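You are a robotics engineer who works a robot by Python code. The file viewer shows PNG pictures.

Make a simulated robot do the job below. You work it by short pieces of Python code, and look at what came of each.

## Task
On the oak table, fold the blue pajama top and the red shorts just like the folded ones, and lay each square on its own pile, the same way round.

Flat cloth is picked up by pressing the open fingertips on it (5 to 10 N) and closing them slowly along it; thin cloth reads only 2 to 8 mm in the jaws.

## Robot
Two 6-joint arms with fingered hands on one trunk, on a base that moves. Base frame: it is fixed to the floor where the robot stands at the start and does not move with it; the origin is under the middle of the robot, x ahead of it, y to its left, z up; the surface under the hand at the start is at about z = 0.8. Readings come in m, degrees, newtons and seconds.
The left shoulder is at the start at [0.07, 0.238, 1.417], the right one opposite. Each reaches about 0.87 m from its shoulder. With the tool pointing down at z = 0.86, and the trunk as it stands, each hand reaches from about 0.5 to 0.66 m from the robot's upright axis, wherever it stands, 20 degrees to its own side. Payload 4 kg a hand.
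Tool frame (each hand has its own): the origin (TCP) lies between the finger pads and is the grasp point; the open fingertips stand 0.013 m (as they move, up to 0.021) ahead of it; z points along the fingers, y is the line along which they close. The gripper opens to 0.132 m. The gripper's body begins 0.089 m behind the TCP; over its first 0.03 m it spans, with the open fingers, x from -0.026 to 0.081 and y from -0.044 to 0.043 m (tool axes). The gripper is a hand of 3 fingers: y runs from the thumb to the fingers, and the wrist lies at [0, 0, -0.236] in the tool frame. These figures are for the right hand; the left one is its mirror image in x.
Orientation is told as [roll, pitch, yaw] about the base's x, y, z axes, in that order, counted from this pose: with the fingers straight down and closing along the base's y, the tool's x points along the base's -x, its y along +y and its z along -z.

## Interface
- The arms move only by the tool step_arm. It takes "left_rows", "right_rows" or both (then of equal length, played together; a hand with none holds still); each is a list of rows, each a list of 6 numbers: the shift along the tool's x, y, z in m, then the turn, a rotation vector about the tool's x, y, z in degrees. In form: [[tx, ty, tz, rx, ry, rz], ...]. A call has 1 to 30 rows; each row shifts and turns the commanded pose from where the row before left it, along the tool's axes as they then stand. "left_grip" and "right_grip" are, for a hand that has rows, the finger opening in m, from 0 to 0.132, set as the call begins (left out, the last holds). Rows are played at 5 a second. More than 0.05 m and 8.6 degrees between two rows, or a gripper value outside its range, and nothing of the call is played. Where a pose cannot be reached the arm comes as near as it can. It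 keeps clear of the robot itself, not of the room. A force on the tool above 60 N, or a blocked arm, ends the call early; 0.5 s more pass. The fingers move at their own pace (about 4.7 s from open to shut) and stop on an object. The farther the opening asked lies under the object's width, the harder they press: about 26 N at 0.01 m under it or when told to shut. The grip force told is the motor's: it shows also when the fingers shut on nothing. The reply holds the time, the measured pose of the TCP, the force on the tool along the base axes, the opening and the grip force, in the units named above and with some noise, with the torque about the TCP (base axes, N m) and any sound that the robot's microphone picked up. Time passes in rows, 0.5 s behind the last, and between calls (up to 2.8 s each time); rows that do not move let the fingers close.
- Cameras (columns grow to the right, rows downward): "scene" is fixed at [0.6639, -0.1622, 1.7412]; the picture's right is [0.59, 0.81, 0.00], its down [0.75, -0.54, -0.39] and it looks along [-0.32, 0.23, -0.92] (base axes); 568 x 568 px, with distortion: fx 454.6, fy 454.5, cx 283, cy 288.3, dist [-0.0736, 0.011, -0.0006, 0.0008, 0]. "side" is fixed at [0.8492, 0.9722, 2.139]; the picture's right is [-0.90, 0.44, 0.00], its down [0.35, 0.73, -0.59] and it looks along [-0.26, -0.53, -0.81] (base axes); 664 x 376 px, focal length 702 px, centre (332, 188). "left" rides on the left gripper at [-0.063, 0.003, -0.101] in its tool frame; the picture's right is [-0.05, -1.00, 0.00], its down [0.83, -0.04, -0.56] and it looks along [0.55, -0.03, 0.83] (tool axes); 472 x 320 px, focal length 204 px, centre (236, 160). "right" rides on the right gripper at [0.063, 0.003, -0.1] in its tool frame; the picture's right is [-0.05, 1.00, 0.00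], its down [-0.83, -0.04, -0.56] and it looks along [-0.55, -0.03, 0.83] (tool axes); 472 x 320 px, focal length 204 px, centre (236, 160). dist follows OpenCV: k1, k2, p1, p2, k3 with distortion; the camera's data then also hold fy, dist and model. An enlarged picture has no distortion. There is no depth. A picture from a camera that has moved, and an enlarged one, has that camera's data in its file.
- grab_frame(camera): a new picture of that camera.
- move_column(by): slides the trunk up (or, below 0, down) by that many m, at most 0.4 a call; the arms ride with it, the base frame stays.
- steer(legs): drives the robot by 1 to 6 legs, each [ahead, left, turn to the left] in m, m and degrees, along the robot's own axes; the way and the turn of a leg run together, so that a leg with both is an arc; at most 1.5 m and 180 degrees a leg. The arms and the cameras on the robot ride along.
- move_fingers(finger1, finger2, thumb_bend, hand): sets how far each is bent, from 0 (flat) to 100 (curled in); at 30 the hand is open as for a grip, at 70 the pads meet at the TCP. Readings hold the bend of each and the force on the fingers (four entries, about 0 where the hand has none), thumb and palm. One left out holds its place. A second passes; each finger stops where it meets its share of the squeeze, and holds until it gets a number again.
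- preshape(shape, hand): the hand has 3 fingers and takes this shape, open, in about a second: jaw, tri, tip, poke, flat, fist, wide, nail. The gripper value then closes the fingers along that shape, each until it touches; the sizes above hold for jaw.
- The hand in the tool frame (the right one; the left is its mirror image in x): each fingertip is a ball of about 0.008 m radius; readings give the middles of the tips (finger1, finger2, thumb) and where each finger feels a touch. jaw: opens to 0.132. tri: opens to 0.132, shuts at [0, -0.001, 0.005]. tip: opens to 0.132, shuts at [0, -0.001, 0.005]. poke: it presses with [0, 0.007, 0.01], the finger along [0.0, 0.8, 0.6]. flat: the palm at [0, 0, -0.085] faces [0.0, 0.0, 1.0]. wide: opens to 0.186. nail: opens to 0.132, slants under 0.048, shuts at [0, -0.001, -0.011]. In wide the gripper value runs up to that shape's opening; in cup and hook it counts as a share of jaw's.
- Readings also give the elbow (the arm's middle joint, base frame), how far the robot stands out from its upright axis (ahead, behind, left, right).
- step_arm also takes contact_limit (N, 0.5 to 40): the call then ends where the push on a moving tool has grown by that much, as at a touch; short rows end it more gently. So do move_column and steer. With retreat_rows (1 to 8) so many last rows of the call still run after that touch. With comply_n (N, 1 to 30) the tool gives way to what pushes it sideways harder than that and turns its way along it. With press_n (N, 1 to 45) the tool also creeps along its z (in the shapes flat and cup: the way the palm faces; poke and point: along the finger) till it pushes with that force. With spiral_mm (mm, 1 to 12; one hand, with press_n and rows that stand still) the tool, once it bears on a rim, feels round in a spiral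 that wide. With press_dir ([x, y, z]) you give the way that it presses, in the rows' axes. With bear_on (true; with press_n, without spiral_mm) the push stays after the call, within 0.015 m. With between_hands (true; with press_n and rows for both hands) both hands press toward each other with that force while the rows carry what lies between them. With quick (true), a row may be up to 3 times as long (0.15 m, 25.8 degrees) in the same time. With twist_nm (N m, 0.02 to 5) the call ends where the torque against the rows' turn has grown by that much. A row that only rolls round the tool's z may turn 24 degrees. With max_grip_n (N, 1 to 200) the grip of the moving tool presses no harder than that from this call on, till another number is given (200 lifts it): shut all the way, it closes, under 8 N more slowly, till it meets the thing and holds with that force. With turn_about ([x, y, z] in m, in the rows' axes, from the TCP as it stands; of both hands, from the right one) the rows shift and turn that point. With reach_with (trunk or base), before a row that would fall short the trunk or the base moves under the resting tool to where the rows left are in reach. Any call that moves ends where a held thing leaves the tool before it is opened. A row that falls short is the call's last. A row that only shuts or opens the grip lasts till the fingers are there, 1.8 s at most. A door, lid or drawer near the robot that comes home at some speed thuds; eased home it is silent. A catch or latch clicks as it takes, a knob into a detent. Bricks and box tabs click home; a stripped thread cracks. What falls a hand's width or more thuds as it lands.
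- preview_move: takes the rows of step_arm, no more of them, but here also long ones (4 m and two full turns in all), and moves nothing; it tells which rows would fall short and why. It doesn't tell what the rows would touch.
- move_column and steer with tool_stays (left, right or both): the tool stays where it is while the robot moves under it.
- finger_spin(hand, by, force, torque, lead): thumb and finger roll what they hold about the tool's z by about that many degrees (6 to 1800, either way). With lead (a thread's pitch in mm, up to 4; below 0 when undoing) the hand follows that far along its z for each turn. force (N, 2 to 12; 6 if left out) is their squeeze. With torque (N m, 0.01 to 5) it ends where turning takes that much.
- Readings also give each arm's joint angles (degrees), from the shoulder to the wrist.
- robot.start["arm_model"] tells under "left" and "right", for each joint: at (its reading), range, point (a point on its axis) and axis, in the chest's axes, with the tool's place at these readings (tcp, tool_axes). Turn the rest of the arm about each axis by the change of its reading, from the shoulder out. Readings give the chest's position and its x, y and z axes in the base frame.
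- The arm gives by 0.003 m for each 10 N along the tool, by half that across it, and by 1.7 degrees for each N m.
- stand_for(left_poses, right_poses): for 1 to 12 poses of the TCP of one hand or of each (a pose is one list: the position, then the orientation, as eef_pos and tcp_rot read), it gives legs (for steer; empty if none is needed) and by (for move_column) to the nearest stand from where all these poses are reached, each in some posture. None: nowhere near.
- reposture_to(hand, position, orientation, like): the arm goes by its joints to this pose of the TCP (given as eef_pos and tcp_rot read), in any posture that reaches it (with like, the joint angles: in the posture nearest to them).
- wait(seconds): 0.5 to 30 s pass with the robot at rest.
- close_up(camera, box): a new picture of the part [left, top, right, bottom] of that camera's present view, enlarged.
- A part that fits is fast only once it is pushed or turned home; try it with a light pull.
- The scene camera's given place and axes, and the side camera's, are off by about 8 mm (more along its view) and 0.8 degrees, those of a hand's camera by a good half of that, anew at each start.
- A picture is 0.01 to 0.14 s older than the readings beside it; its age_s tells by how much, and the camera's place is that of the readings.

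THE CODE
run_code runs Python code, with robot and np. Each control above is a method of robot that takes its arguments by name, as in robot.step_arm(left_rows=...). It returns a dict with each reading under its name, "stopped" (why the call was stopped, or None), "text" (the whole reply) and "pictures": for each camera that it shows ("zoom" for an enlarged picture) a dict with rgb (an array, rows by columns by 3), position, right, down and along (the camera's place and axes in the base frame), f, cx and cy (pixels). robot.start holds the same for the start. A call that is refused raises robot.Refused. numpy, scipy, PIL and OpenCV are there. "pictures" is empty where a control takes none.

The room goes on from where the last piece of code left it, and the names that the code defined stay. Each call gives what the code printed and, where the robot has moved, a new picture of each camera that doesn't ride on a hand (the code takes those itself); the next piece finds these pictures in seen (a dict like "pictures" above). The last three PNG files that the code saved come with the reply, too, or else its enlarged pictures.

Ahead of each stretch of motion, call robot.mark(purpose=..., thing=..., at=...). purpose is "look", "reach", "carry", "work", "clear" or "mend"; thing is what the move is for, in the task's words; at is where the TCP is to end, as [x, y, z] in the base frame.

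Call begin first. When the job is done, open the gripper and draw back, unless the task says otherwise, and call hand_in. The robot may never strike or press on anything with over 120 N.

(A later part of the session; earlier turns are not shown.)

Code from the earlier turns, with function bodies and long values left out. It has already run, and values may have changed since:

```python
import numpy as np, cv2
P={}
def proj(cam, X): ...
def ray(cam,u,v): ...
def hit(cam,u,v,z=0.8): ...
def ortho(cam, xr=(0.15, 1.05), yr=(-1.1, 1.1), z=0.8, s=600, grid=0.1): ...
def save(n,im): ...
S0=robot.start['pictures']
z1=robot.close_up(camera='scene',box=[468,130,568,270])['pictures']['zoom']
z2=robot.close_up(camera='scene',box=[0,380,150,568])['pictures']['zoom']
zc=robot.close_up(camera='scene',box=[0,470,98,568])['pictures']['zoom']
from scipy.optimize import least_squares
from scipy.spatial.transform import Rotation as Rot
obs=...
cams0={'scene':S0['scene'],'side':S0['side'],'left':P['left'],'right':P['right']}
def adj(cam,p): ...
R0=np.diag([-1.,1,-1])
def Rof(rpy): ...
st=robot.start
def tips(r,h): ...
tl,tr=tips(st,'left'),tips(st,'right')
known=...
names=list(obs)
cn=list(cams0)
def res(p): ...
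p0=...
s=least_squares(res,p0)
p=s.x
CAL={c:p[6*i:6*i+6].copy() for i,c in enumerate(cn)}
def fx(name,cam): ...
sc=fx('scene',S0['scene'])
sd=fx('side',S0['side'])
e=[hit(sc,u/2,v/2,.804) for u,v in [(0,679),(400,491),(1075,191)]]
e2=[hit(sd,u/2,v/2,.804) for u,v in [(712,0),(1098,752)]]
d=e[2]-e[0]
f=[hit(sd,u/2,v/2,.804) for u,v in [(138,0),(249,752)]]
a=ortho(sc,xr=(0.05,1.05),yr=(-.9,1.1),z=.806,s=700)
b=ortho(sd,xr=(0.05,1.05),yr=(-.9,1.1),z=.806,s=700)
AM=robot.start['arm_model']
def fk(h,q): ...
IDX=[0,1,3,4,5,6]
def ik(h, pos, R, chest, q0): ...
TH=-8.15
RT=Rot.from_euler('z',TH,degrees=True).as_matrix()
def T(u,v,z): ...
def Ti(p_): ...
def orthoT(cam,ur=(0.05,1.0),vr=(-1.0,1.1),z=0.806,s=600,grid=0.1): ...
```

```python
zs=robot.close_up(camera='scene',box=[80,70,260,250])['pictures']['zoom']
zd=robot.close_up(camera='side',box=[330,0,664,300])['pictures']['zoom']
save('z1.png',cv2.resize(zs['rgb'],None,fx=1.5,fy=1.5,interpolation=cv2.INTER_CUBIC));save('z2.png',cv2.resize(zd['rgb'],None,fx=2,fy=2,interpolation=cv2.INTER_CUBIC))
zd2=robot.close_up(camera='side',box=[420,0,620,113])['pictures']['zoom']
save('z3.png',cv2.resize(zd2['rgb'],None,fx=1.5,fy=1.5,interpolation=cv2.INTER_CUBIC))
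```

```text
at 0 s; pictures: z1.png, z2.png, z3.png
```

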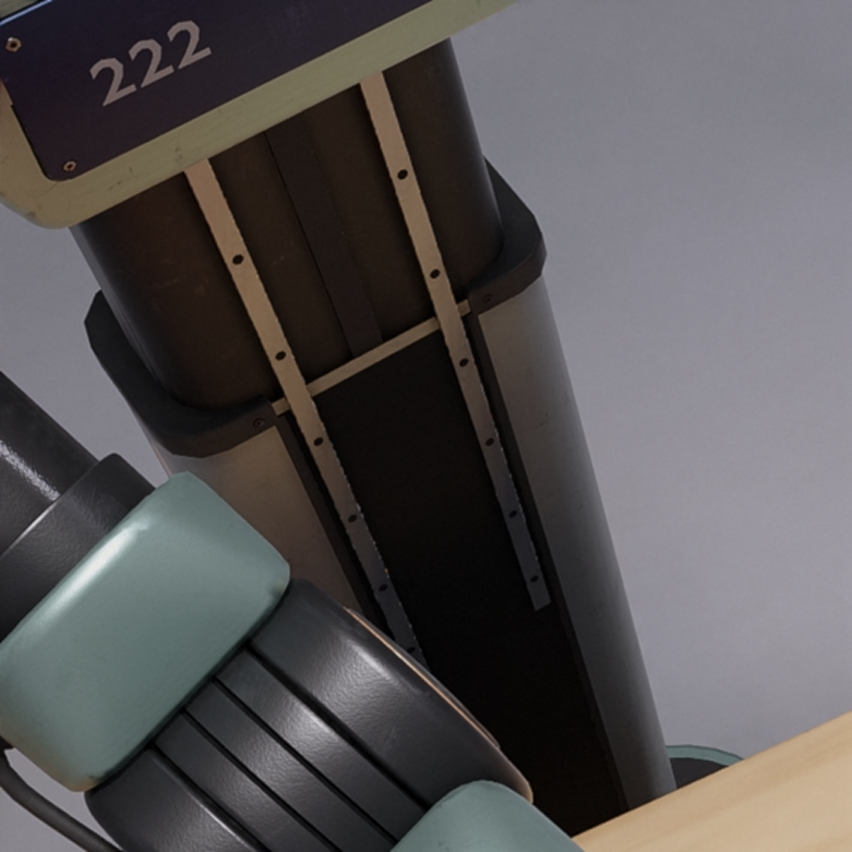

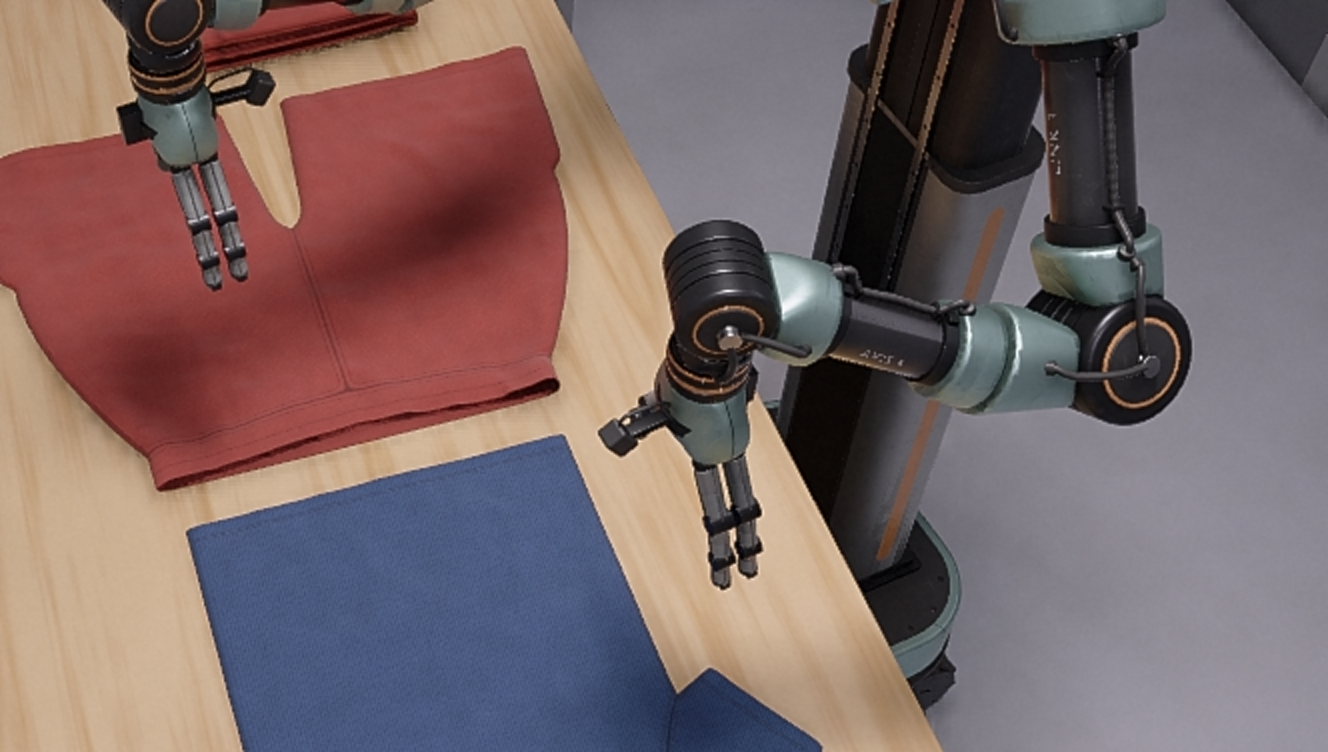

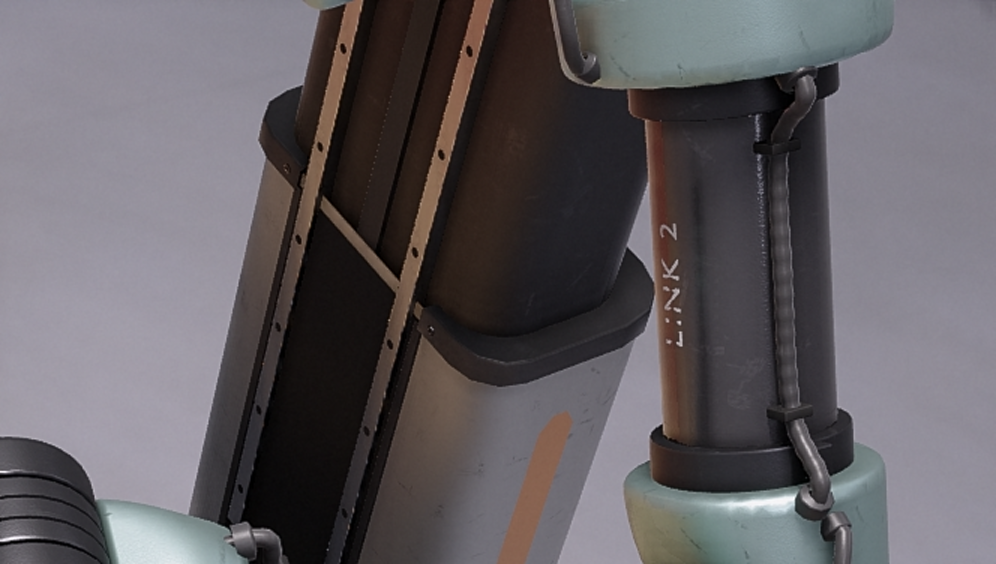

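```python
def tri(obs_):
    A=np.zeros((3,3));b=np.zeros(3)
    for cam,u,v in obs_:
        d=ray(cam,u,v);M=np.eye(3)-np.outer(d,d);A+=M;b+=M@cam['position']
    X=np.linalg.solve(A,b)
    return X,[np.linalg.norm(np.cross(X-c['position'],ray(c,u,v))) for c,u,v in obs_]
a=fx('scene',zs);b=fx('side',zd2)
for (u1,v1),(u2,v2) in [((487,298),(431,328)),((259,423),(287,168)),((435,273),(415,250)),((280,355),(320,147))]:
    print(tri([(a,u1/1.5,v1/1.5),(b,u2/1.5,v2/1.5)]))
```

```text
(array([-0.05274491,  0.06598195,  0.96323111]), [np.float64(2.4723920572744685e-05), np.float64(2.4723920572638793e-05)])
(array([-0.05203982, -0.05842175,  0.96266544]), [np.float64(0.00014006008487217286), np.float64(0.00014006008487203506)])
(array([-0.05023617,  0.04443279,  0.99570513]), [np.float64(9.311276283713062e-05), np.float64(9.311276283714215e-05)])
(array([-0.05075374, -0.03665108,  0.99450382]), [np.float64(0.0005591935926761909), np.float64(0.00055919359267619)])
at 0 s; pictures: none, as the robot has not moved
```

```python
from scipy.spatial.transform import Slerp
last=robot.start
def pose(h,r=None):
    r=r or last
    return np.array(r[h+'_eef_pos'],float),Rof(r[h+'_tcp_rot'])
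def RTo(yaw=-90,tu=0,tv=0):
    # tool orientation in the table frame; tu>0: fingers lean to +u (away), tv>0: fingers lean to +v (left)
    Rz=Rot.from_euler('z',yaw,degrees=True).as_matrix()
    Rt=Rot.from_rotvec(np.radians([tv,-tu,0])).as_matrix()
    return RT@Rt@Rz@R0
def rpy(R): return Rot.from_matrix(R@R0.T).as_euler('xyz',degrees=True)
def line(a,b,n,ease=False):
    s=Slerp([0,1],Rot.from_matrix([a[1],b[1]]));o=[]
    for i in range(1,n+1):
        t=i/n
        if ease: t=.5*t+.5*(t*t*(3-2*t))
        o.append((a[0]+(b[0]-a[0])*t,s(t).as_matrix()))
    return o
def need(a,b,dp=.035,da=6.5):
    return int(max(1,np.ceil(np.linalg.norm(a[0]-b[0])/dp),np.ceil(np.degrees(Rot.from_matrix(a[1].T@b[1]).magnitude())/da)))
def rows(start,poses):
    p_,R=start;o=[]
    for q,Q in poses:
        o.append([float(x) for x in np.r_[R.T@(q-p_),np.degrees(Rot.from_matrix(R.T@Q).as_rotvec())]]);p_,R=q,Q
    return o
def show(r,hs=('left','right')):
    print('t',r['time_s'],'stopped',r['stopped'],'base',r['robot x, y, heading'],'chest',r['chest position'])
    for h in hs:
        p_,R=pose(h,r)
        print(h,'T',Ti(p_).round(4),'rpy',r[h+'_tcp_rot'],'F',r[h+'_force'],'w',r[h+'_grip_width'],'gf',r[h+'_grip_force'],'q',r[h+'_joint angles'],'ff',r[h+'_finger forces'])
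    t=r['text']
    keys=[k for k in r if k not in('text','pictures','stopped')]
    for l in t.split('\n'):
        if not any(l.startswith(k) for k in keys): print('  |',l)
def mk(L,Rr,kw):
    if L is not None: kw['left_rows']=rows(pose('left'),L)
    if Rr is not None: kw['right_rows']=rows(pose('right'),Rr)
    return kw
def go(L=None,R=None,**kw):
    global last
    last=robot.step_arm(**mk(L,R,kw)); show(last); return last
def pv(L=None,R=None):
    r=robot.preview_move(**mk(L,R,{})); print(r['text'])
tL=(T(.50,.52,1.07),RTo(-90)); tR=(T(.50,-.30,1.06),RTo(-90))
n=18
L=line(pose('left'),tL,n,True);Rr=line(pose('right'),tR,n,True)
pv(L,Rr)
for h,t in(('left',tL),('right',tR)): print(ik(h,*t,(0.0035,0.0014,1.4165,0),AM[h]['at']))
```

```text
left hand would fall short: row 7 (row 7: joint 5 at its end (1 is at the shoulder); short by 0.008 m and 3.0 degrees; another posture of the arm reaches the last pose; with reach_with the robot looks for a place from which the rows are in reach)
right hand would fall short: row 6, 7, 8, 9, 10, 11, 12, 14 (row 6: joint 5 at its end (1 is at the shoulder); short by 0.011 m and 3.0 degrees; the last pose is in reach with the trunk moved by -0.05 m; with reach_with the robot looks for a place from which the rows are in reach)
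left fingertips at the last pose, as now bent (base frame): [[0.639, 0.421, 1.066], [0.642, 0.445, 1.066], [0.493, 0.454, 1.067]]
right fingertips at the last pose, as now bent (base frame): [[0.526, -0.367, 1.056], [0.522, -0.391, 1.056], [0.377, -0.358, 1.057]]
(array([  38.51399955,   27.3438151 ,    0.        ,   71.62227174,
         22.82084705, -111.97104934,  -17.11349765]), np.float64(2.2887833992611187e-16), np.float64(3.122299456372394e-14))
(array([  11.8076809 ,   35.26314638,    0.        ,  109.78565238,
         40.62413525, -115.        ,   21.33841487]), np.float64(0.004604916842425777), np.float64(2.8849014890561753))
at 0 s; pictures: scene, side
```

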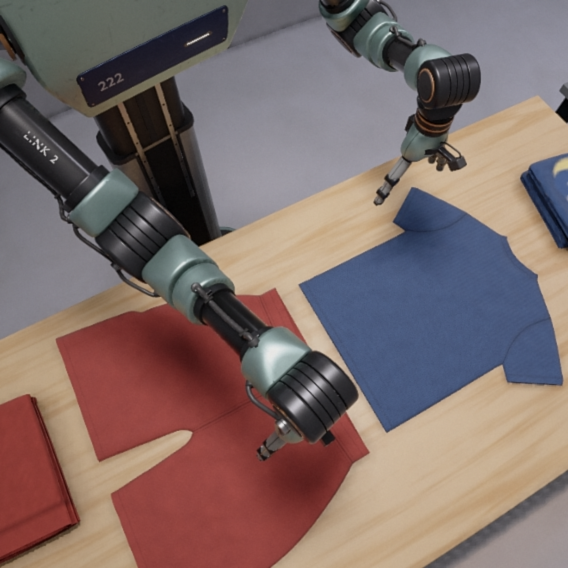

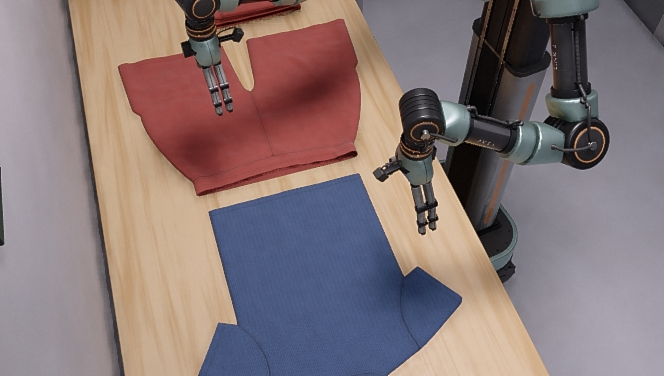

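```python
tL=(T(.50,.60,1.04),RTo(-90,10,8)); tR=(T(.50,-.36,1.04),RTo(-90,12,-8))
n=17
L=line(pose('left'),tL,n,True);Rr=line(pose('right'),tR,n,True)
r=robot.preview_move(**mk(L,Rr,{})); print(r['text'])
if 'fall short' not in r['text']:
    robot.mark(purpose='look',thing='the two piles of folded clothes',at=tL[0].tolist())
    go(L,Rr,left_grip=.132,right_grip=.132)
    PL=robot.grab_frame(camera='left')['pictures']['left'];PR=robot.grab_frame(camera='right')['pictures']['right']
    save('z1.png',cv2.resize(PL['rgb'],None,fx=2,fy=2,interpolation=cv2.INTER_CUBIC));save('z2.png',cv2.resize(PR['rgb'],None,fx=2,fy=2,interpolation=cv2.INTER_CUBIC))
```

```text
every row is in reach
left fingertips at the last pose, as now bent (base frame): [[0.65, 0.5, 1.048], [0.653, 0.523, 1.051], [0.506, 0.534, 1.025]]
right fingertips at the last pose, as now bent (base frame): [[0.517, -0.427, 1.05], [0.513, -0.45, 1.053], [0.371, -0.42, 1.021]]
t 4.5 stopped None base [-0.0017, 0.0005, 0.1] chest [0.0032, -0.0, 1.4165]
left T [0.4983 0.5989 1.042 ] rpy [10.2, 8.2, -97.5] F [-0.6, 0.0, -0.2] w 0.132 gf 0.1 q [30.4, 35.8, 0.0, 73.4, 27.2, -94.2, -19.1] ff [0.0, 0.1, 0.0, 0.0, 0.0, 0.0]
right T [ 0.4998 -0.3608  1.0398] rpy [12.3, -7.9, -98.9] F [0.9, 0.1, -0.2] w 0.132 gf 0.1 q [-0.3, 46.1, 0.0, 115.9, 36.2, -99.7, 24.2] ff [0.0, 0.0, 0.1, 0.0, 0.1, 0.1]
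at 5 s; pictures: scene, side, z1.png, z2.png
```

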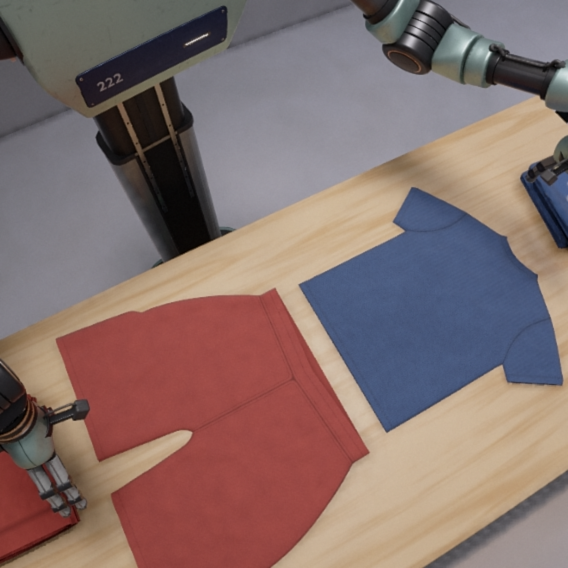

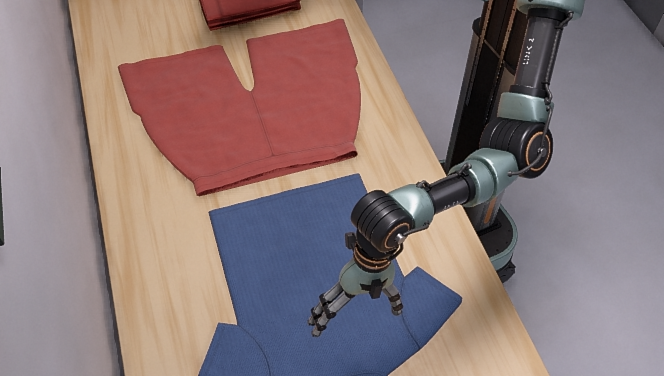

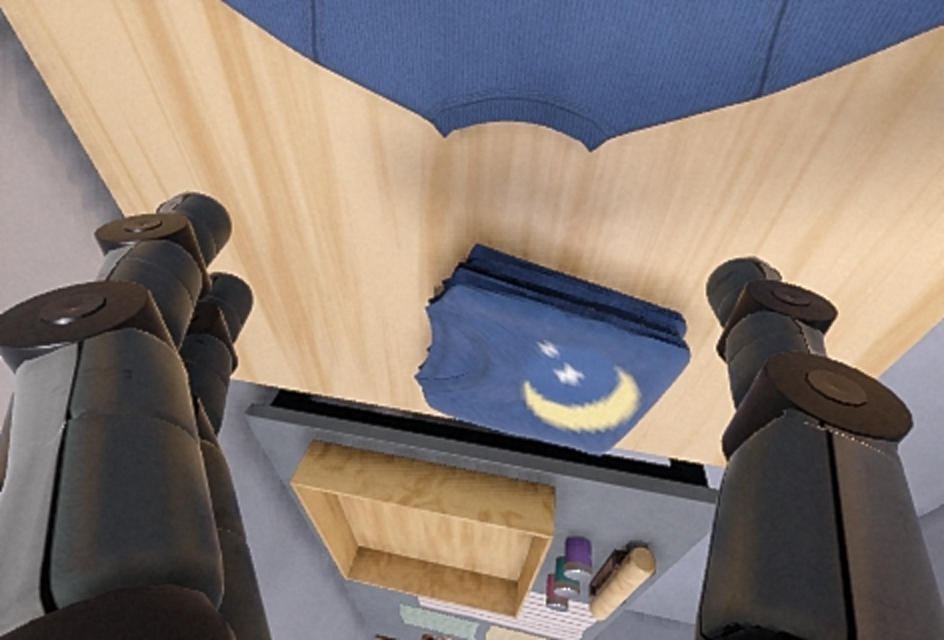

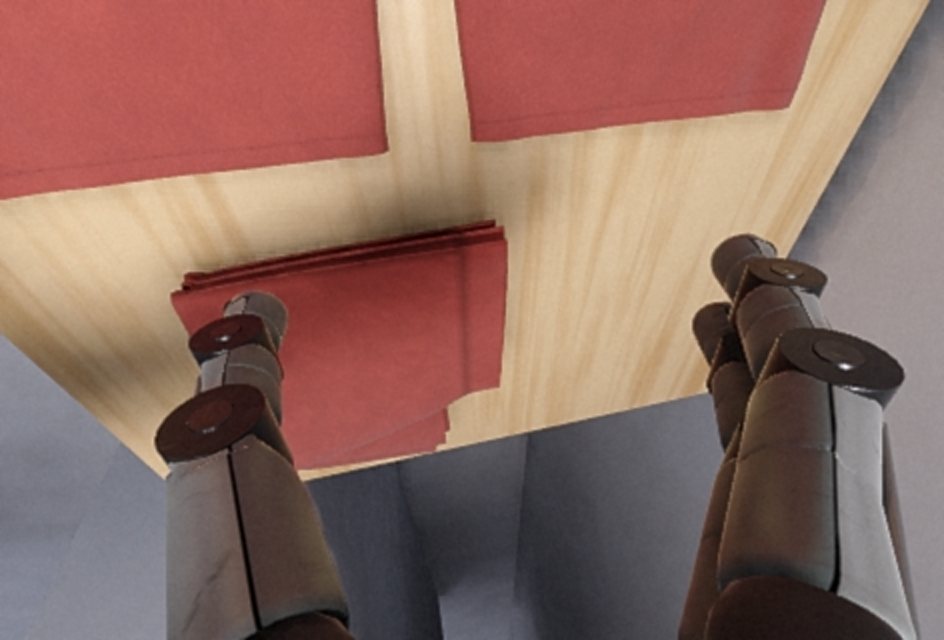

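```python
ZL=robot.close_up(camera='left',box=[195,115,360,232])['pictures']['zoom']
ZR=robot.close_up(camera='right',box=[75,100,275,245])['pictures']['zoom']
ZS=robot.close_up(camera='side',box=[195,0,310,62])['pictures']['zoom']
up=lambda c,k=2.5: cv2.resize(c['rgb'],None,fx=k,fy=k,interpolation=cv2.INTER_CUBIC)
save('z1.png',up(ZL));save('z2.png',up(ZR));save('z3.png',up(ZS,2))
S1=dict(seen)
```

```text
at 5 s; pictures: z1.png, z2.png, z3.png
```

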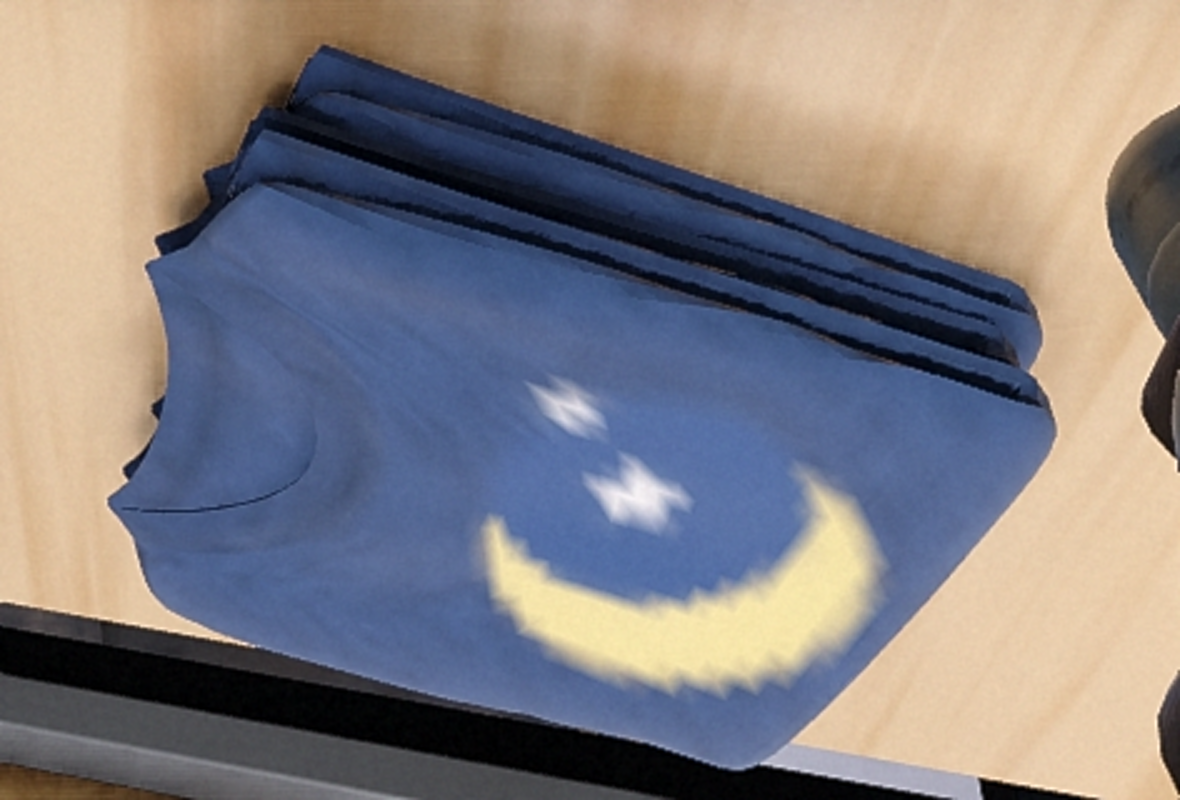

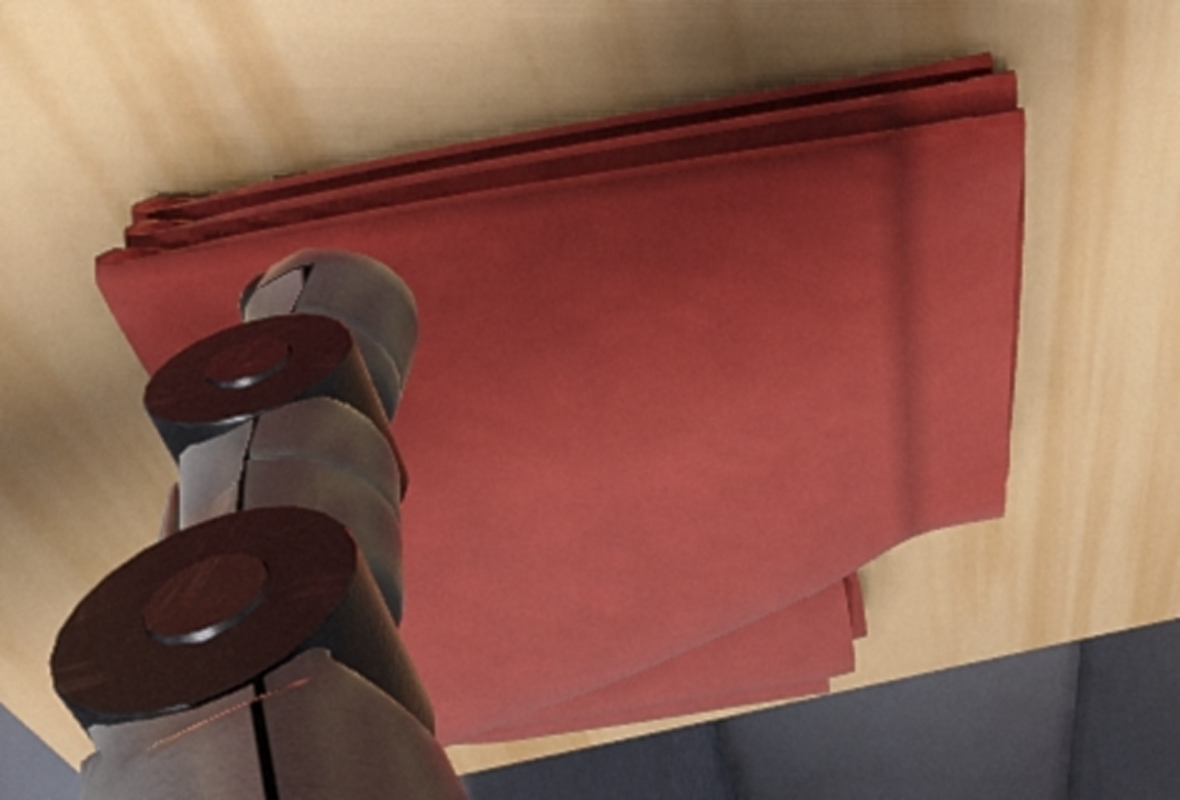

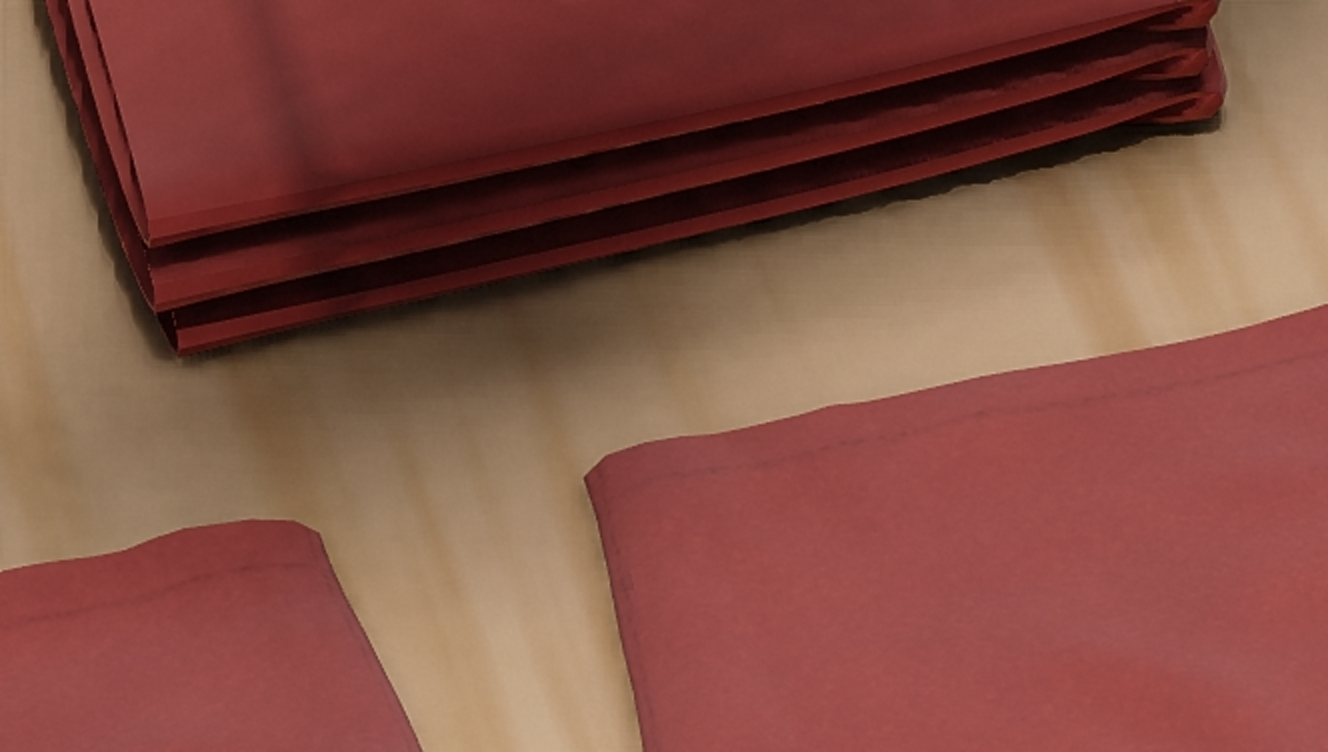

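```python
def adjh(cam,p):
    # offsets in the camera's own axes (valid for any pose of a hand camera)
    B=np.array([cam['right'],cam['down'],cam['along']]).T
    return adj(cam,np.r_[B@p[:3],B@p[3:6]])
views={'scene':('scene',S0['scene'],2),'side':('side',S0['side'],2),'left':('left',P['left'],2),'right':('right',P['right'],2),
 'PL':('left',PL,2),'PR':('right',PR,2),'ZL':('left',ZL,2.5),'ZR':('right',ZR,2.5),'ZS':('side',ZS,2),'zc':('scene',zc,1),'z1':('scene',z1,1),'z2':('scene',z2,1)}
obs2={k:dict(v) for k,v in obs.items()}
obs2['J'].update({'PR':(387,152),'z2':(333,237)})
obs2['J2']={'PR':(473,142),'z2':(365,329),'scene':(223,989)}
obs2['L'].update({'PR':(790,108)})
obs2['N1']={'PL':(590,152),'z1':(255,434),'scene':(1014,473)}
obs2['N2']={'PL':(444,137),'scene':(1075,549)}
free={'rt':{'ZR':(1023,110),'ZS':(150,240),'zc':(415,299)},'rm':{'ZR':(1015,72),'ZS':(157,308),'zc':(450,290)},'rb':{'ZR':(990,55),'ZS':(178,355),'zc':(463,279)},
 'rt2':{'ZR':(97,257),'z2':(132,45)},'bb':{'ZL':(325,45),'z1':(470,481)},'star1':{'ZL':(567,407),'z1':(518,279)},'star2':{'ZL':(637,494),'z1':(530,229)},'moon':{'ZL':(797,462),'z1':(455,196)}}
allo={**obs2,**free}; names2=list(allo)
def res2(p):
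    off={c:p[6*i:6*i+6] for i,c in enumerate(cn)}
    cs={k:adjh(c,off[n]) for k,(n,c,s_) in views.items()}
    z=p[24]; X=p[25:].reshape(-1,3); r=[]
    for i,c in enumerate(cn):
        k=1 if i<2 else .6
        r+=list(p[6*i:6*i+3]/(.006*k))+list(p[6*i+3:6*i+6]/np.radians(.6*k))
    for n,x in zip(names2,X):
        if n in obs2: r.append((x[2]-z-(0.006 if n in('H','M') else 0))/(.004 if n in('H','M') else .002))
        for c,uv in allo[n].items(): r+=list((proj(cs[c],x)-np.array(uv)/views[c][2])/(.7 if c[0] not in 'zZ' else 2))
    for c,x,uv in known: r+=list((proj(cs[c],x)-np.array(uv)/2)/1.2)
    return np.array(r)
def init(n):
    c,uv=list(allo[n].items())[0]; return hit(views[c][1],*(np.array(uv)/views[c][2]))
s=least_squares(res2,np.r_[np.zeros(24),.8,np.concatenate([init(n) for n in names2])]);p2=s.x
print('z',p2[24],s.cost,len(s.fun))
OFF={c:p2[6*i:6*i+6].copy() for i,c in enumerate(cn)}
for c in cn: print(c,OFF[c][:3].round(4),np.degrees(OFF[c][3:]).round(2))
for n,x in zip(names2,p2[25:].reshape(-1,3)): print(n,Ti(x).round(4))
def fx(name,cam): return adjh(cam,OFF[name])
```

```text
z 0.8041437354009552 26.926005180595848 180
scene [-0.0037 -0.0008 -0.0037] [ 0.05 -0.7   0.12]
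side [ 0.0025  0.0008 -0.001 ] [-0.3   0.04 -0.42]
left [-0.0008  0.0057  0.0055] [-0.4  -0.08  0.17]
right [-0.0044 -0.0011 -0.0025] [-0.05 -0.13 -0.27]
A [0.3292 0.1404 0.8051]
B [0.6936 0.1447 0.8037]
C [0.3255 0.4322 0.8033]
D [0.2901 0.4195 0.8042]
E [0.2278 0.5195 0.8034]
F [0.6946 0.4355 0.804 ]
G [0.7298 0.42   0.8042]
H [0.7092 0.0922 0.8096]
I [ 0.194 -0.393  0.805]
J [ 0.4788 -0.3906  0.8045]
K [ 0.5128 -0.2006  0.8027]
L [ 0.831  -0.3906  0.8062]
M [0.3162 0.0895 0.8093]
J2 [ 0.5467 -0.3903  0.8036]
N1 [0.4506 0.641  0.8041]
N2 [0.5645 0.6405 0.8044]
rt [ 0.5669 -0.4653  0.8343]
rm [ 0.5682 -0.4605  0.8179]
rb [ 0.5648 -0.4628  0.8003]
rt2 [ 0.2995 -0.4651  0.8399]
bb [0.5348 0.7377 0.7979]
star1 [0.4543 0.7992 0.8619]
star2 [0.4296 0.8323 0.8593]
moon [0.396  0.793  0.8756]
at 5 s; pictures: none, as the robot has not moved
```

```python
a=orthoT(fx('left',ZL),ur=(.25,.62),vr=(.68,1.05),z=.858,s=1800,grid=.05)
b=orthoT(fx('scene',z1),ur=(.25,.62),vr=(.68,1.05),z=.858,s=1800,grid=.05)
save('z1.png',np.hstack([a,b]))
a=orthoT(fx('right',ZR),ur=(.25,.62),vr=(-.82,-.42),z=.835,s=1650,grid=.05)
b=orthoT(fx('scene',z2),ur=(.25,.62),vr=(-.82,-.42),z=.835,s=1650,grid=.05)
save('z2.png',np.hstack([a,b]))
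a=orthoT(fx('scene',S1['scene']),ur=(.15,.87),vr=(-.45,.7),z=.804,s=1100,grid=.05)
save('z3.png',a)
```

```text
at 5 s; pictures: z1.png, z2.png, z3.png
```

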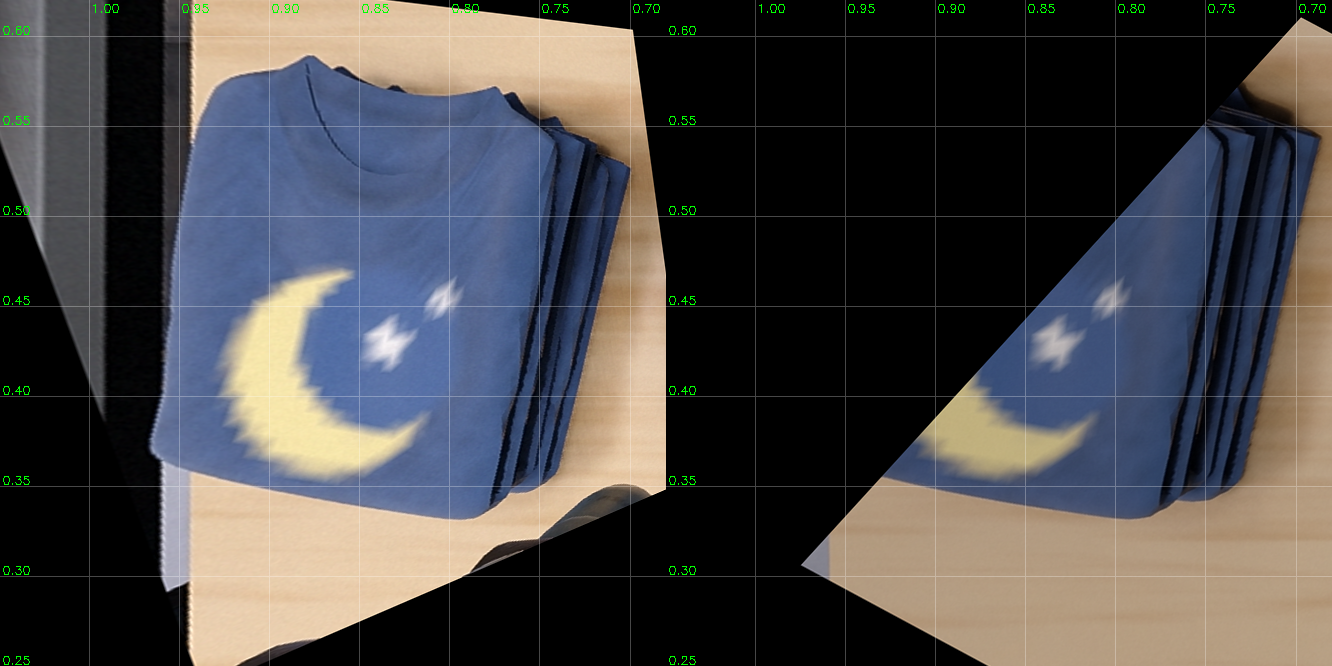

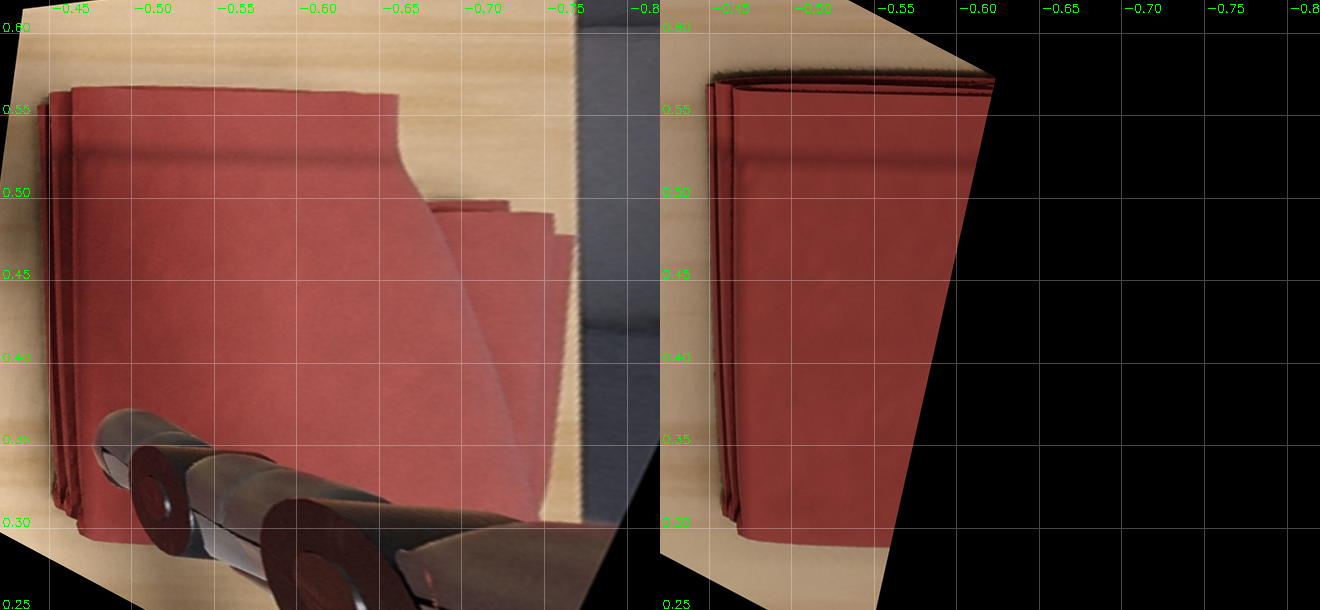

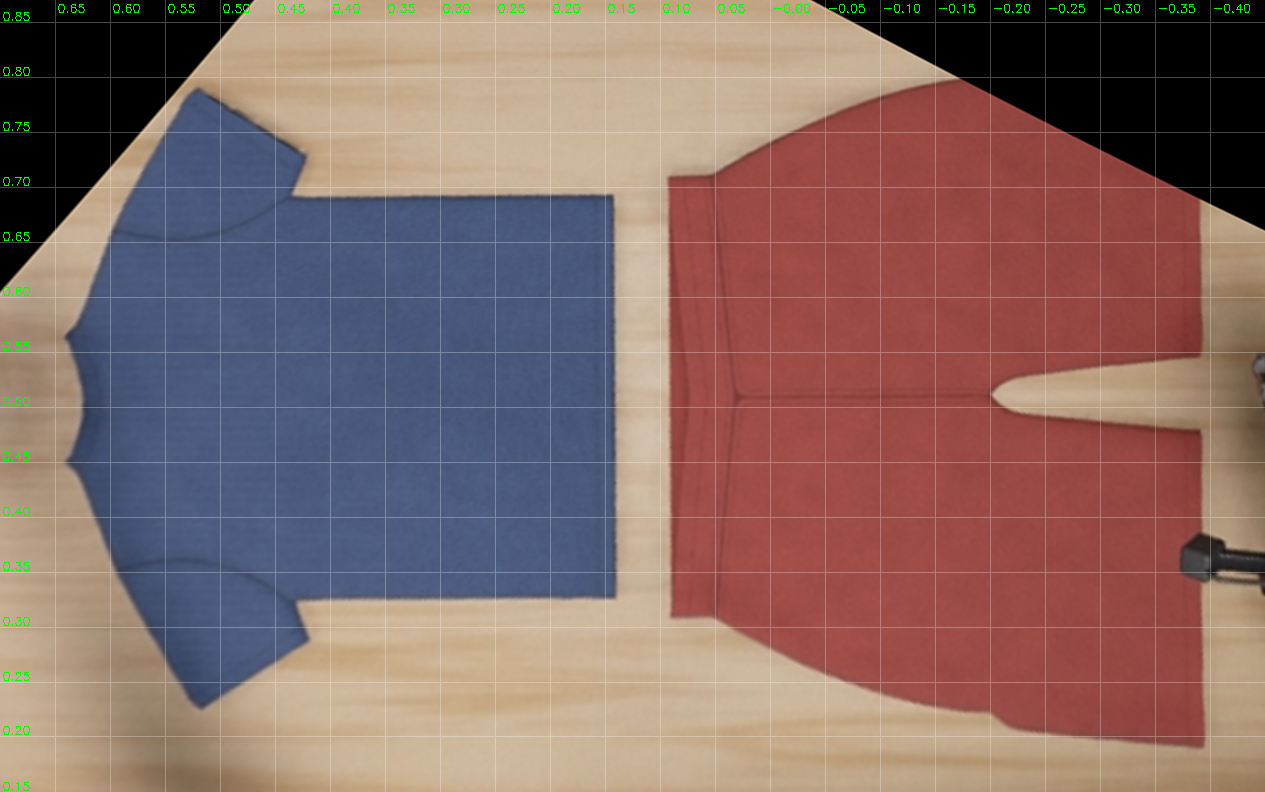

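```python
sc=fx('scene',S0['scene'])
def sym(a,b):
    da,db=ray(sc,a[0]/2,a[1]/2),ray(sc,b[0]/2,b[1]/2);c=sc['position']
    f=lambda t:[(c+t[0]*da)[0]-(c+t[1]*db)[0],(c+t[0]*da)[2]-(c+t[1]*db)[2],(c+t[0]*da)[1]+(c+t[1]*db)[1]-.004]
    t=least_squares(f,[.7,.7]).x; return (c+t[0]*da).round(3),(c+t[1]*db).round(3)
print(sym((165,157),(447,22)),sym((183,206),(448,76)),sym((188,233),(452,102)))
def chestT(u,v,z,hd=0):
    p_=T(u,v,z); return (p_[0],p_[1],p_[2],TH+hd)
Q0={'left':[30,20,0,80,20,-95,0],'right':[30,20,0,80,20,-95,0]}
def arm(h,ps,ch,q0=None):
    q,ep,er=ik(h,ps[0],ps[1],ch,q0 if q0 is not None else Q0[h])
    _,_,pts=fk(h,q)
    return q,ep,er,pts
poses={'farG':((T(.765,.51,.827),RTo()),(T(.665,.165,.827),RTo())),
'farR':((T(.455,.51,.83),RTo(-90,45)),(T(.555,.165,.83),RTo(-90,45))),
'nearG':((T(.255,.51,.827),RTo()),(T(.355,.165,.827),RTo())),
'nearR':((T(.565,.51,.83),RTo(-90,-35)),(T(.465,.165,.83),RTo(-90,-35)))}
for ub,vb,zc_ in[(.11,.30,1.25),(.13,.28,1.30),(.03,.28,1.35),(.06,.26,1.32)]:
    print('stand',ub,vb,zc_)
    for k,(a,b) in poses.items():
        for h,ps in(('left',a),('right',b)):
            q,ep,er,pts=arm(h,ps,chestT(ub,vb,zc_))
            print('  ',k,h,q.round(),round(ep,3),round(er,1),'elbow',pts[3].round(2),'wrist',pts[5].round(2))
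```

```text
(array([ 0.133, -0.105,  1.336]), array([0.133, 0.109, 1.335])) (array([ 0.118, -0.107,  1.284]), array([0.119, 0.111, 1.283])) (array([ 0.109, -0.111,  1.254]), array([0.11 , 0.115, 1.252]))
stand 0.11 0.3 1.25
   farG left [ 52.  -3.   0.  40.  -2. -92.   2.] 0.0 0.0 elbow [ 0.34  0.22 -0.17] wrist [ 0.65  0.21 -0.19]
   farG right [  30.  -14.    0.   78.  -13. -108.    3.] 0.0 0.0 elbow [ 0.25 -0.16 -0.25] wrist [ 0.55 -0.13 -0.19]
   farR left [-46. -15.   0. 139.   0. -49. -15.] 0.0 0.0 elbow [-0.13  0.15 -0.24] wrist [ 0.18  0.21 -0.25]
   farR right [-24. -23.   0. 126.  -3. -57. -20.] 0.018 5.9 elbow [-0.03 -0.11 -0.28] wrist [ 0.28 -0.18 -0.26]
   nearG left [ -43.  -23.    0.  144.  -20. -105.  -19.] 0.034 6.9 elbow [-0.11  0.11 -0.24] wrist [ 0.19  0.2  -0.22]
   nearG right [ -26.  -23.    0.  139.  -13. -115.  -15.] 0.028 9.4 elbow [-0.03 -0.11 -0.28] wrist [ 0.26 -0.2  -0.2 ]
   nearR left [  64.   -3.    0.    2.    1. -111.    3.] 0.029 9.2 elbow [ 0.37  0.22 -0.11] wrist [ 0.65  0.21 -0.26]
   nearR right [   1.  -23.    0.  102.  -28. -115.   -7.] 0.064 22.0 elbow [ 0.1  -0.11 -0.29] wrist [ 0.42 -0.13 -0.25]
stand 0.13 0.28 1.3
   farG left [ 47.  -1.   0.  41.  -0. -88.   0.] 0.0 0.0 elbow [ 0.32  0.23 -0.2 ] wrist [ 0.63  0.23 -0.24]
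   farG right [  24.  -17.    0.   76.  -16. -101.    4.] 0.0 0.0 elbow [ 0.22 -0.15 -0.27] wrist [ 0.53 -0.11 -0.24]
   farR left [-48.  -3.   0. 131.   0. -38.  -3.] 0.0 0.0 elbow [-0.15  0.22 -0.24] wrist [ 0.16  0.23 -0.3 ]
   farR right [-29. -23.   0. 118.   0. -45. -22.] 0.021 6.7 elbow [-0.05 -0.11 -0.27] wrist [ 0.26 -0.16 -0.31]
   nearG left [-57.  -5.   0. 144.  -3. -88.  -4.] 0.008 0.7 elbow [-0.18  0.21 -0.2 ] wrist [ 0.13  0.23 -0.24]
   nearG right [ -33.  -23.    0.  133.  -10. -103.  -14.] 0.032 10.9 elbow [-0.07 -0.11 -0.26] wrist [ 0.24 -0.19 -0.25]
   nearR left [  48.   -1.    0.   25.   -0. -115.    1.] 0.031 6.9 elbow [ 0.32  0.23 -0.19] wrist [ 0.62  0.23 -0.31]
   nearR right [   2.  -23.    0.   93.  -25. -115.   -2.] 0.047 14.6 elbow [ 0.11 -0.11 -0.29] wrist [ 0.42 -0.11 -0.3 ]
stand 0.03 0.28 1.35
   farG left [ 59.  -1.   0.  11.  -0. -58.   1.] 0.046 12.2 elbow [ 0.36  0.23 -0.14] wrist [ 0.64  0.23 -0.27]
   farG right [ 57. -11.   0.  11.  -6. -67.  12.] 0.005 1.4 elbow [ 0.35 -0.18 -0.14] wrist [ 0.63 -0.12 -0.28]
   farR left [-27.  -2.   0. 113.  -1. -40.  -1.] 0.0 0.0 elbow [-0.05  0.23 -0.3 ] wrist [ 0.26  0.23 -0.35]
   farR right [-10. -22.   0.  95. -20. -40.  -3.] 0.0 0.0 elbow [ 0.05 -0.12 -0.3 ] wrist [ 0.36 -0.11 -0.35]
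   nearG left [-35.  -3.   0. 129.  -2. -94.  -2.] 0.0 0.0 elbow [-0.09  0.22 -0.28] wrist [ 0.22  0.23 -0.29]
   nearG right [-15. -23.   0. 111. -18. -97.  -8.] 0.015 4.9 elbow [ 0.02 -0.11 -0.29] wrist [ 0.34 -0.15 -0.29]
   nearR left [ 56.  -1.   0.  11.   0. -95.   1.] 0.02 6.8 elbow [ 0.35  0.23 -0.15] wrist [ 0.63  0.23 -0.3 ]
   nearR right [  35.  -13.    0.   43.   -5. -114.   10.] 0.0 0.0 elbow [ 0.27 -0.17 -0.24] wrist [ 0.57 -0.11 -0.33]
stand 0.06 0.26 1.32
   farG left [ 61.   1.   0.  11.   1. -65.  -1.] 0.024 7.0 elbow [ 0.36  0.24 -0.13] wrist [ 0.65  0.25 -0.25]
   farG right [ 42. -15.   0.  43. -11. -86.  11.] 0.0 0.0 elbow [ 0.3  -0.16 -0.21] wrist [ 0.6  -0.09 -0.26]
   farR left [-34.   4.   0. 122.   1. -43.   3.] 0.0 0.0 elbow [-0.09  0.26 -0.28] wrist [ 0.23  0.25 -0.32]
   farR right [-15. -23.   0. 104.  -9. -44. -13.] 0.017 5.3 elbow [ 0.02 -0.11 -0.29] wrist [ 0.33 -0.13 -0.33]
   nearG left [-41.   7.   0. 137.   5. -96.   5.] 0.0 0.0 elbow [-0.12  0.28 -0.26] wrist [ 0.19  0.25 -0.26]
   nearG right [ -18.  -23.    0.  119.  -13. -103.   -9.] 0.03 10.2 elbow [ 0.   -0.11 -0.29] wrist [ 0.32 -0.16 -0.27]
   nearR left [  57.    1.    0.   11.    0. -102.   -1.] 0.003 1.1 elbow [ 0.35  0.24 -0.15] wrist [ 0.63  0.25 -0.29]
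   nearR right [  37.  -15.    0.   39.   -5. -115.   13.] 0.029 3.4 elbow [ 0.28 -0.15 -0.23] wrist [ 0.57 -0.08 -0.33]
at 5 s; pictures: none, as the robot has not moved
```

```python
def leg_to(u,v,hd):
    x,y,h=last['robot x, y, heading']; tg=T(u,v,0)
    d=Rot.from_euler('z',-h,degrees=True).as_matrix()[:2,:2]@(tg[:2]-[x,y])
    th=np.radians(TH+hd-h)
    V=np.eye(2) if abs(th)<1e-6 else np.array([[np.sin(th),-(1-np.cos(th))],[1-np.cos(th),np.sin(th)]])/th
    a=np.linalg.solve(V,d); return [float(a[0]),float(a[1]),float(np.degrees(th))]
def baseT():
    x,y,h=last['robot x, y, heading']; p_=Ti([x,y,0]); return round(p_[0],4),round(p_[1],4),round(h-TH,2)
lg=leg_to(.12,.315,0);print(lg)
robot.mark(purpose='reach',thing='blue pajama top',at=T(.70,.84,1.04).tolist())
last=robot.steer(legs=[lg]);show(last);print(baseT())
PL2=robot.grab_frame(camera='left')['pictures']['left']
save('z1.png',up(PL2,2))
```

```text
[0.1442033690977771, 0.3054364213943013, -8.25]
t 7.4 stopped None base [0.1695, 0.3002, -8.5] chest [0.1697, 0.2973, 1.4165]
left T [0.7026 0.8383 1.0416] rpy [10.2, 8.1, -105.8] F [-0.8, 0.0, -0.2] w 0.132 gf 0.1 q [30.5, 35.8, 0.0, 73.4, 27.3, -94.3, -19.1] ff [0.0, 0.1, 0.1, 0.1, 0.1, 0.1]
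right T [ 0.5649 -0.1111  1.04  ] rpy [12.3, -7.9, -107.2] F [0.3, 0.1, 0.1] w 0.132 gf 0.0 q [-0.3, 46.1, 0.0, 115.9, 36.1, -99.7, 24.2] ff [0.0, 0.0, 0.0, 0.1, 0.0, 0.0]
(np.float64(0.1252), np.float64(0.3212), -0.35)
at 7 s; pictures: scene, side, z1.png
```

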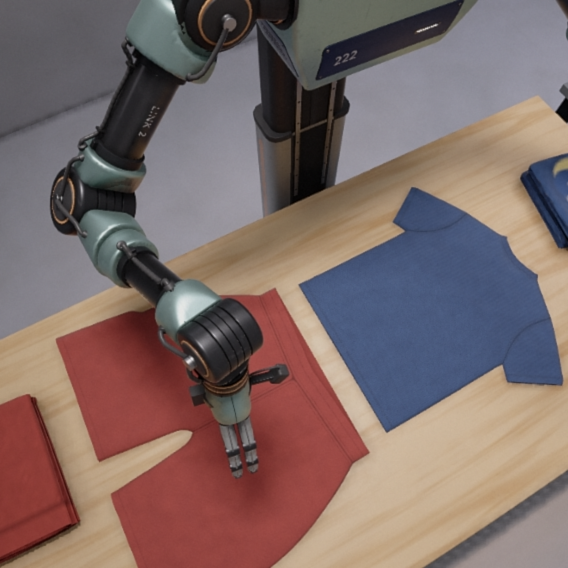

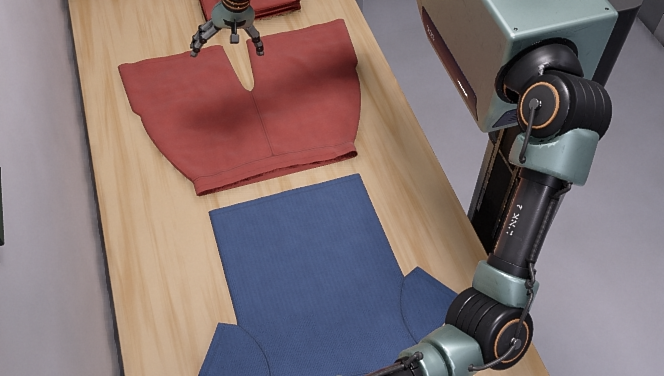

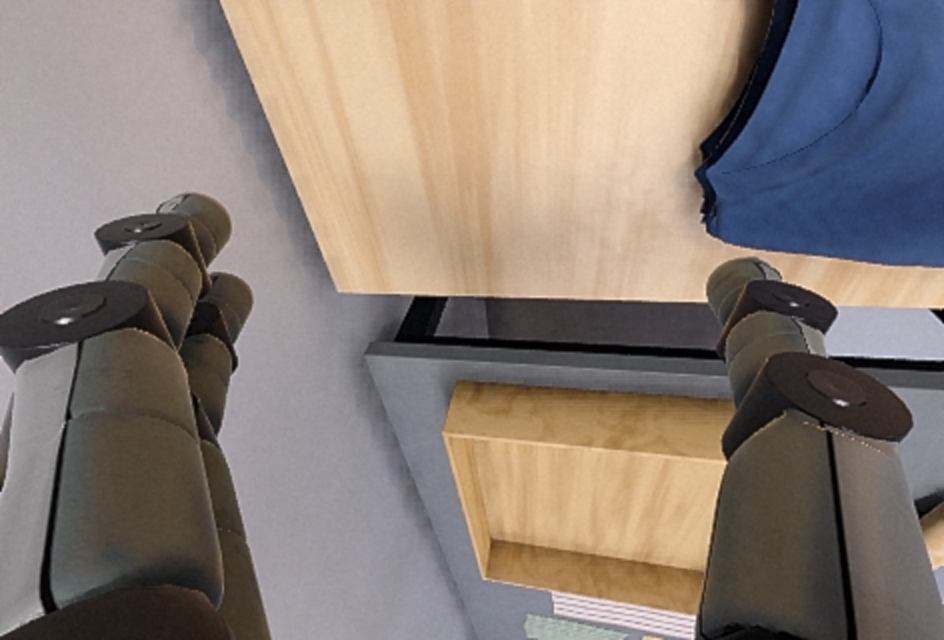

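```python
ZL2=robot.close_up(camera='left',box=[320,0,472,135])['pictures']['zoom']
save('z1.png',up(ZL2,2.5))
save('z2.png',orthoT(fx('left',ZL2),ur=(.40,.65),vr=(.72,1.0),z=.852,s=2400,grid=.05))
gL=(T(.755,.512,1.01),RTo()); gR=(T(.663,.166,1.01),RTo())
n=14
L=line(pose('left'),gL,n,True);Rr=line(pose('right'),gR,n,True)
pv(L,Rr)
```

```text
right hand would fall short: row 7 (row 7: joint 5 at its end (1 is at the shoulder); short by 0.018 m and 1.0 degrees; no clear posture reaches the last pose from here; it does with the base 0.0 m ahead and 0.1 to the left; it does with the tool turned by [15.0, -2.0, 0.0] degrees about the base axes; with reach_with the robot looks for a place from which the rows are in reach)
left fingertips at the last pose, as now bent (base frame): [[0.891, 0.377, 1.005], [0.895, 0.401, 1.005], [0.745, 0.41, 1.006]]
right fingertips at the last pose, as now bent (base frame): [[0.753, 0.071, 1.006], [0.75, 0.048, 1.006], [0.604, 0.081, 1.007]]
at 7 s; pictures: scene, side, z1.png, z2.png
```

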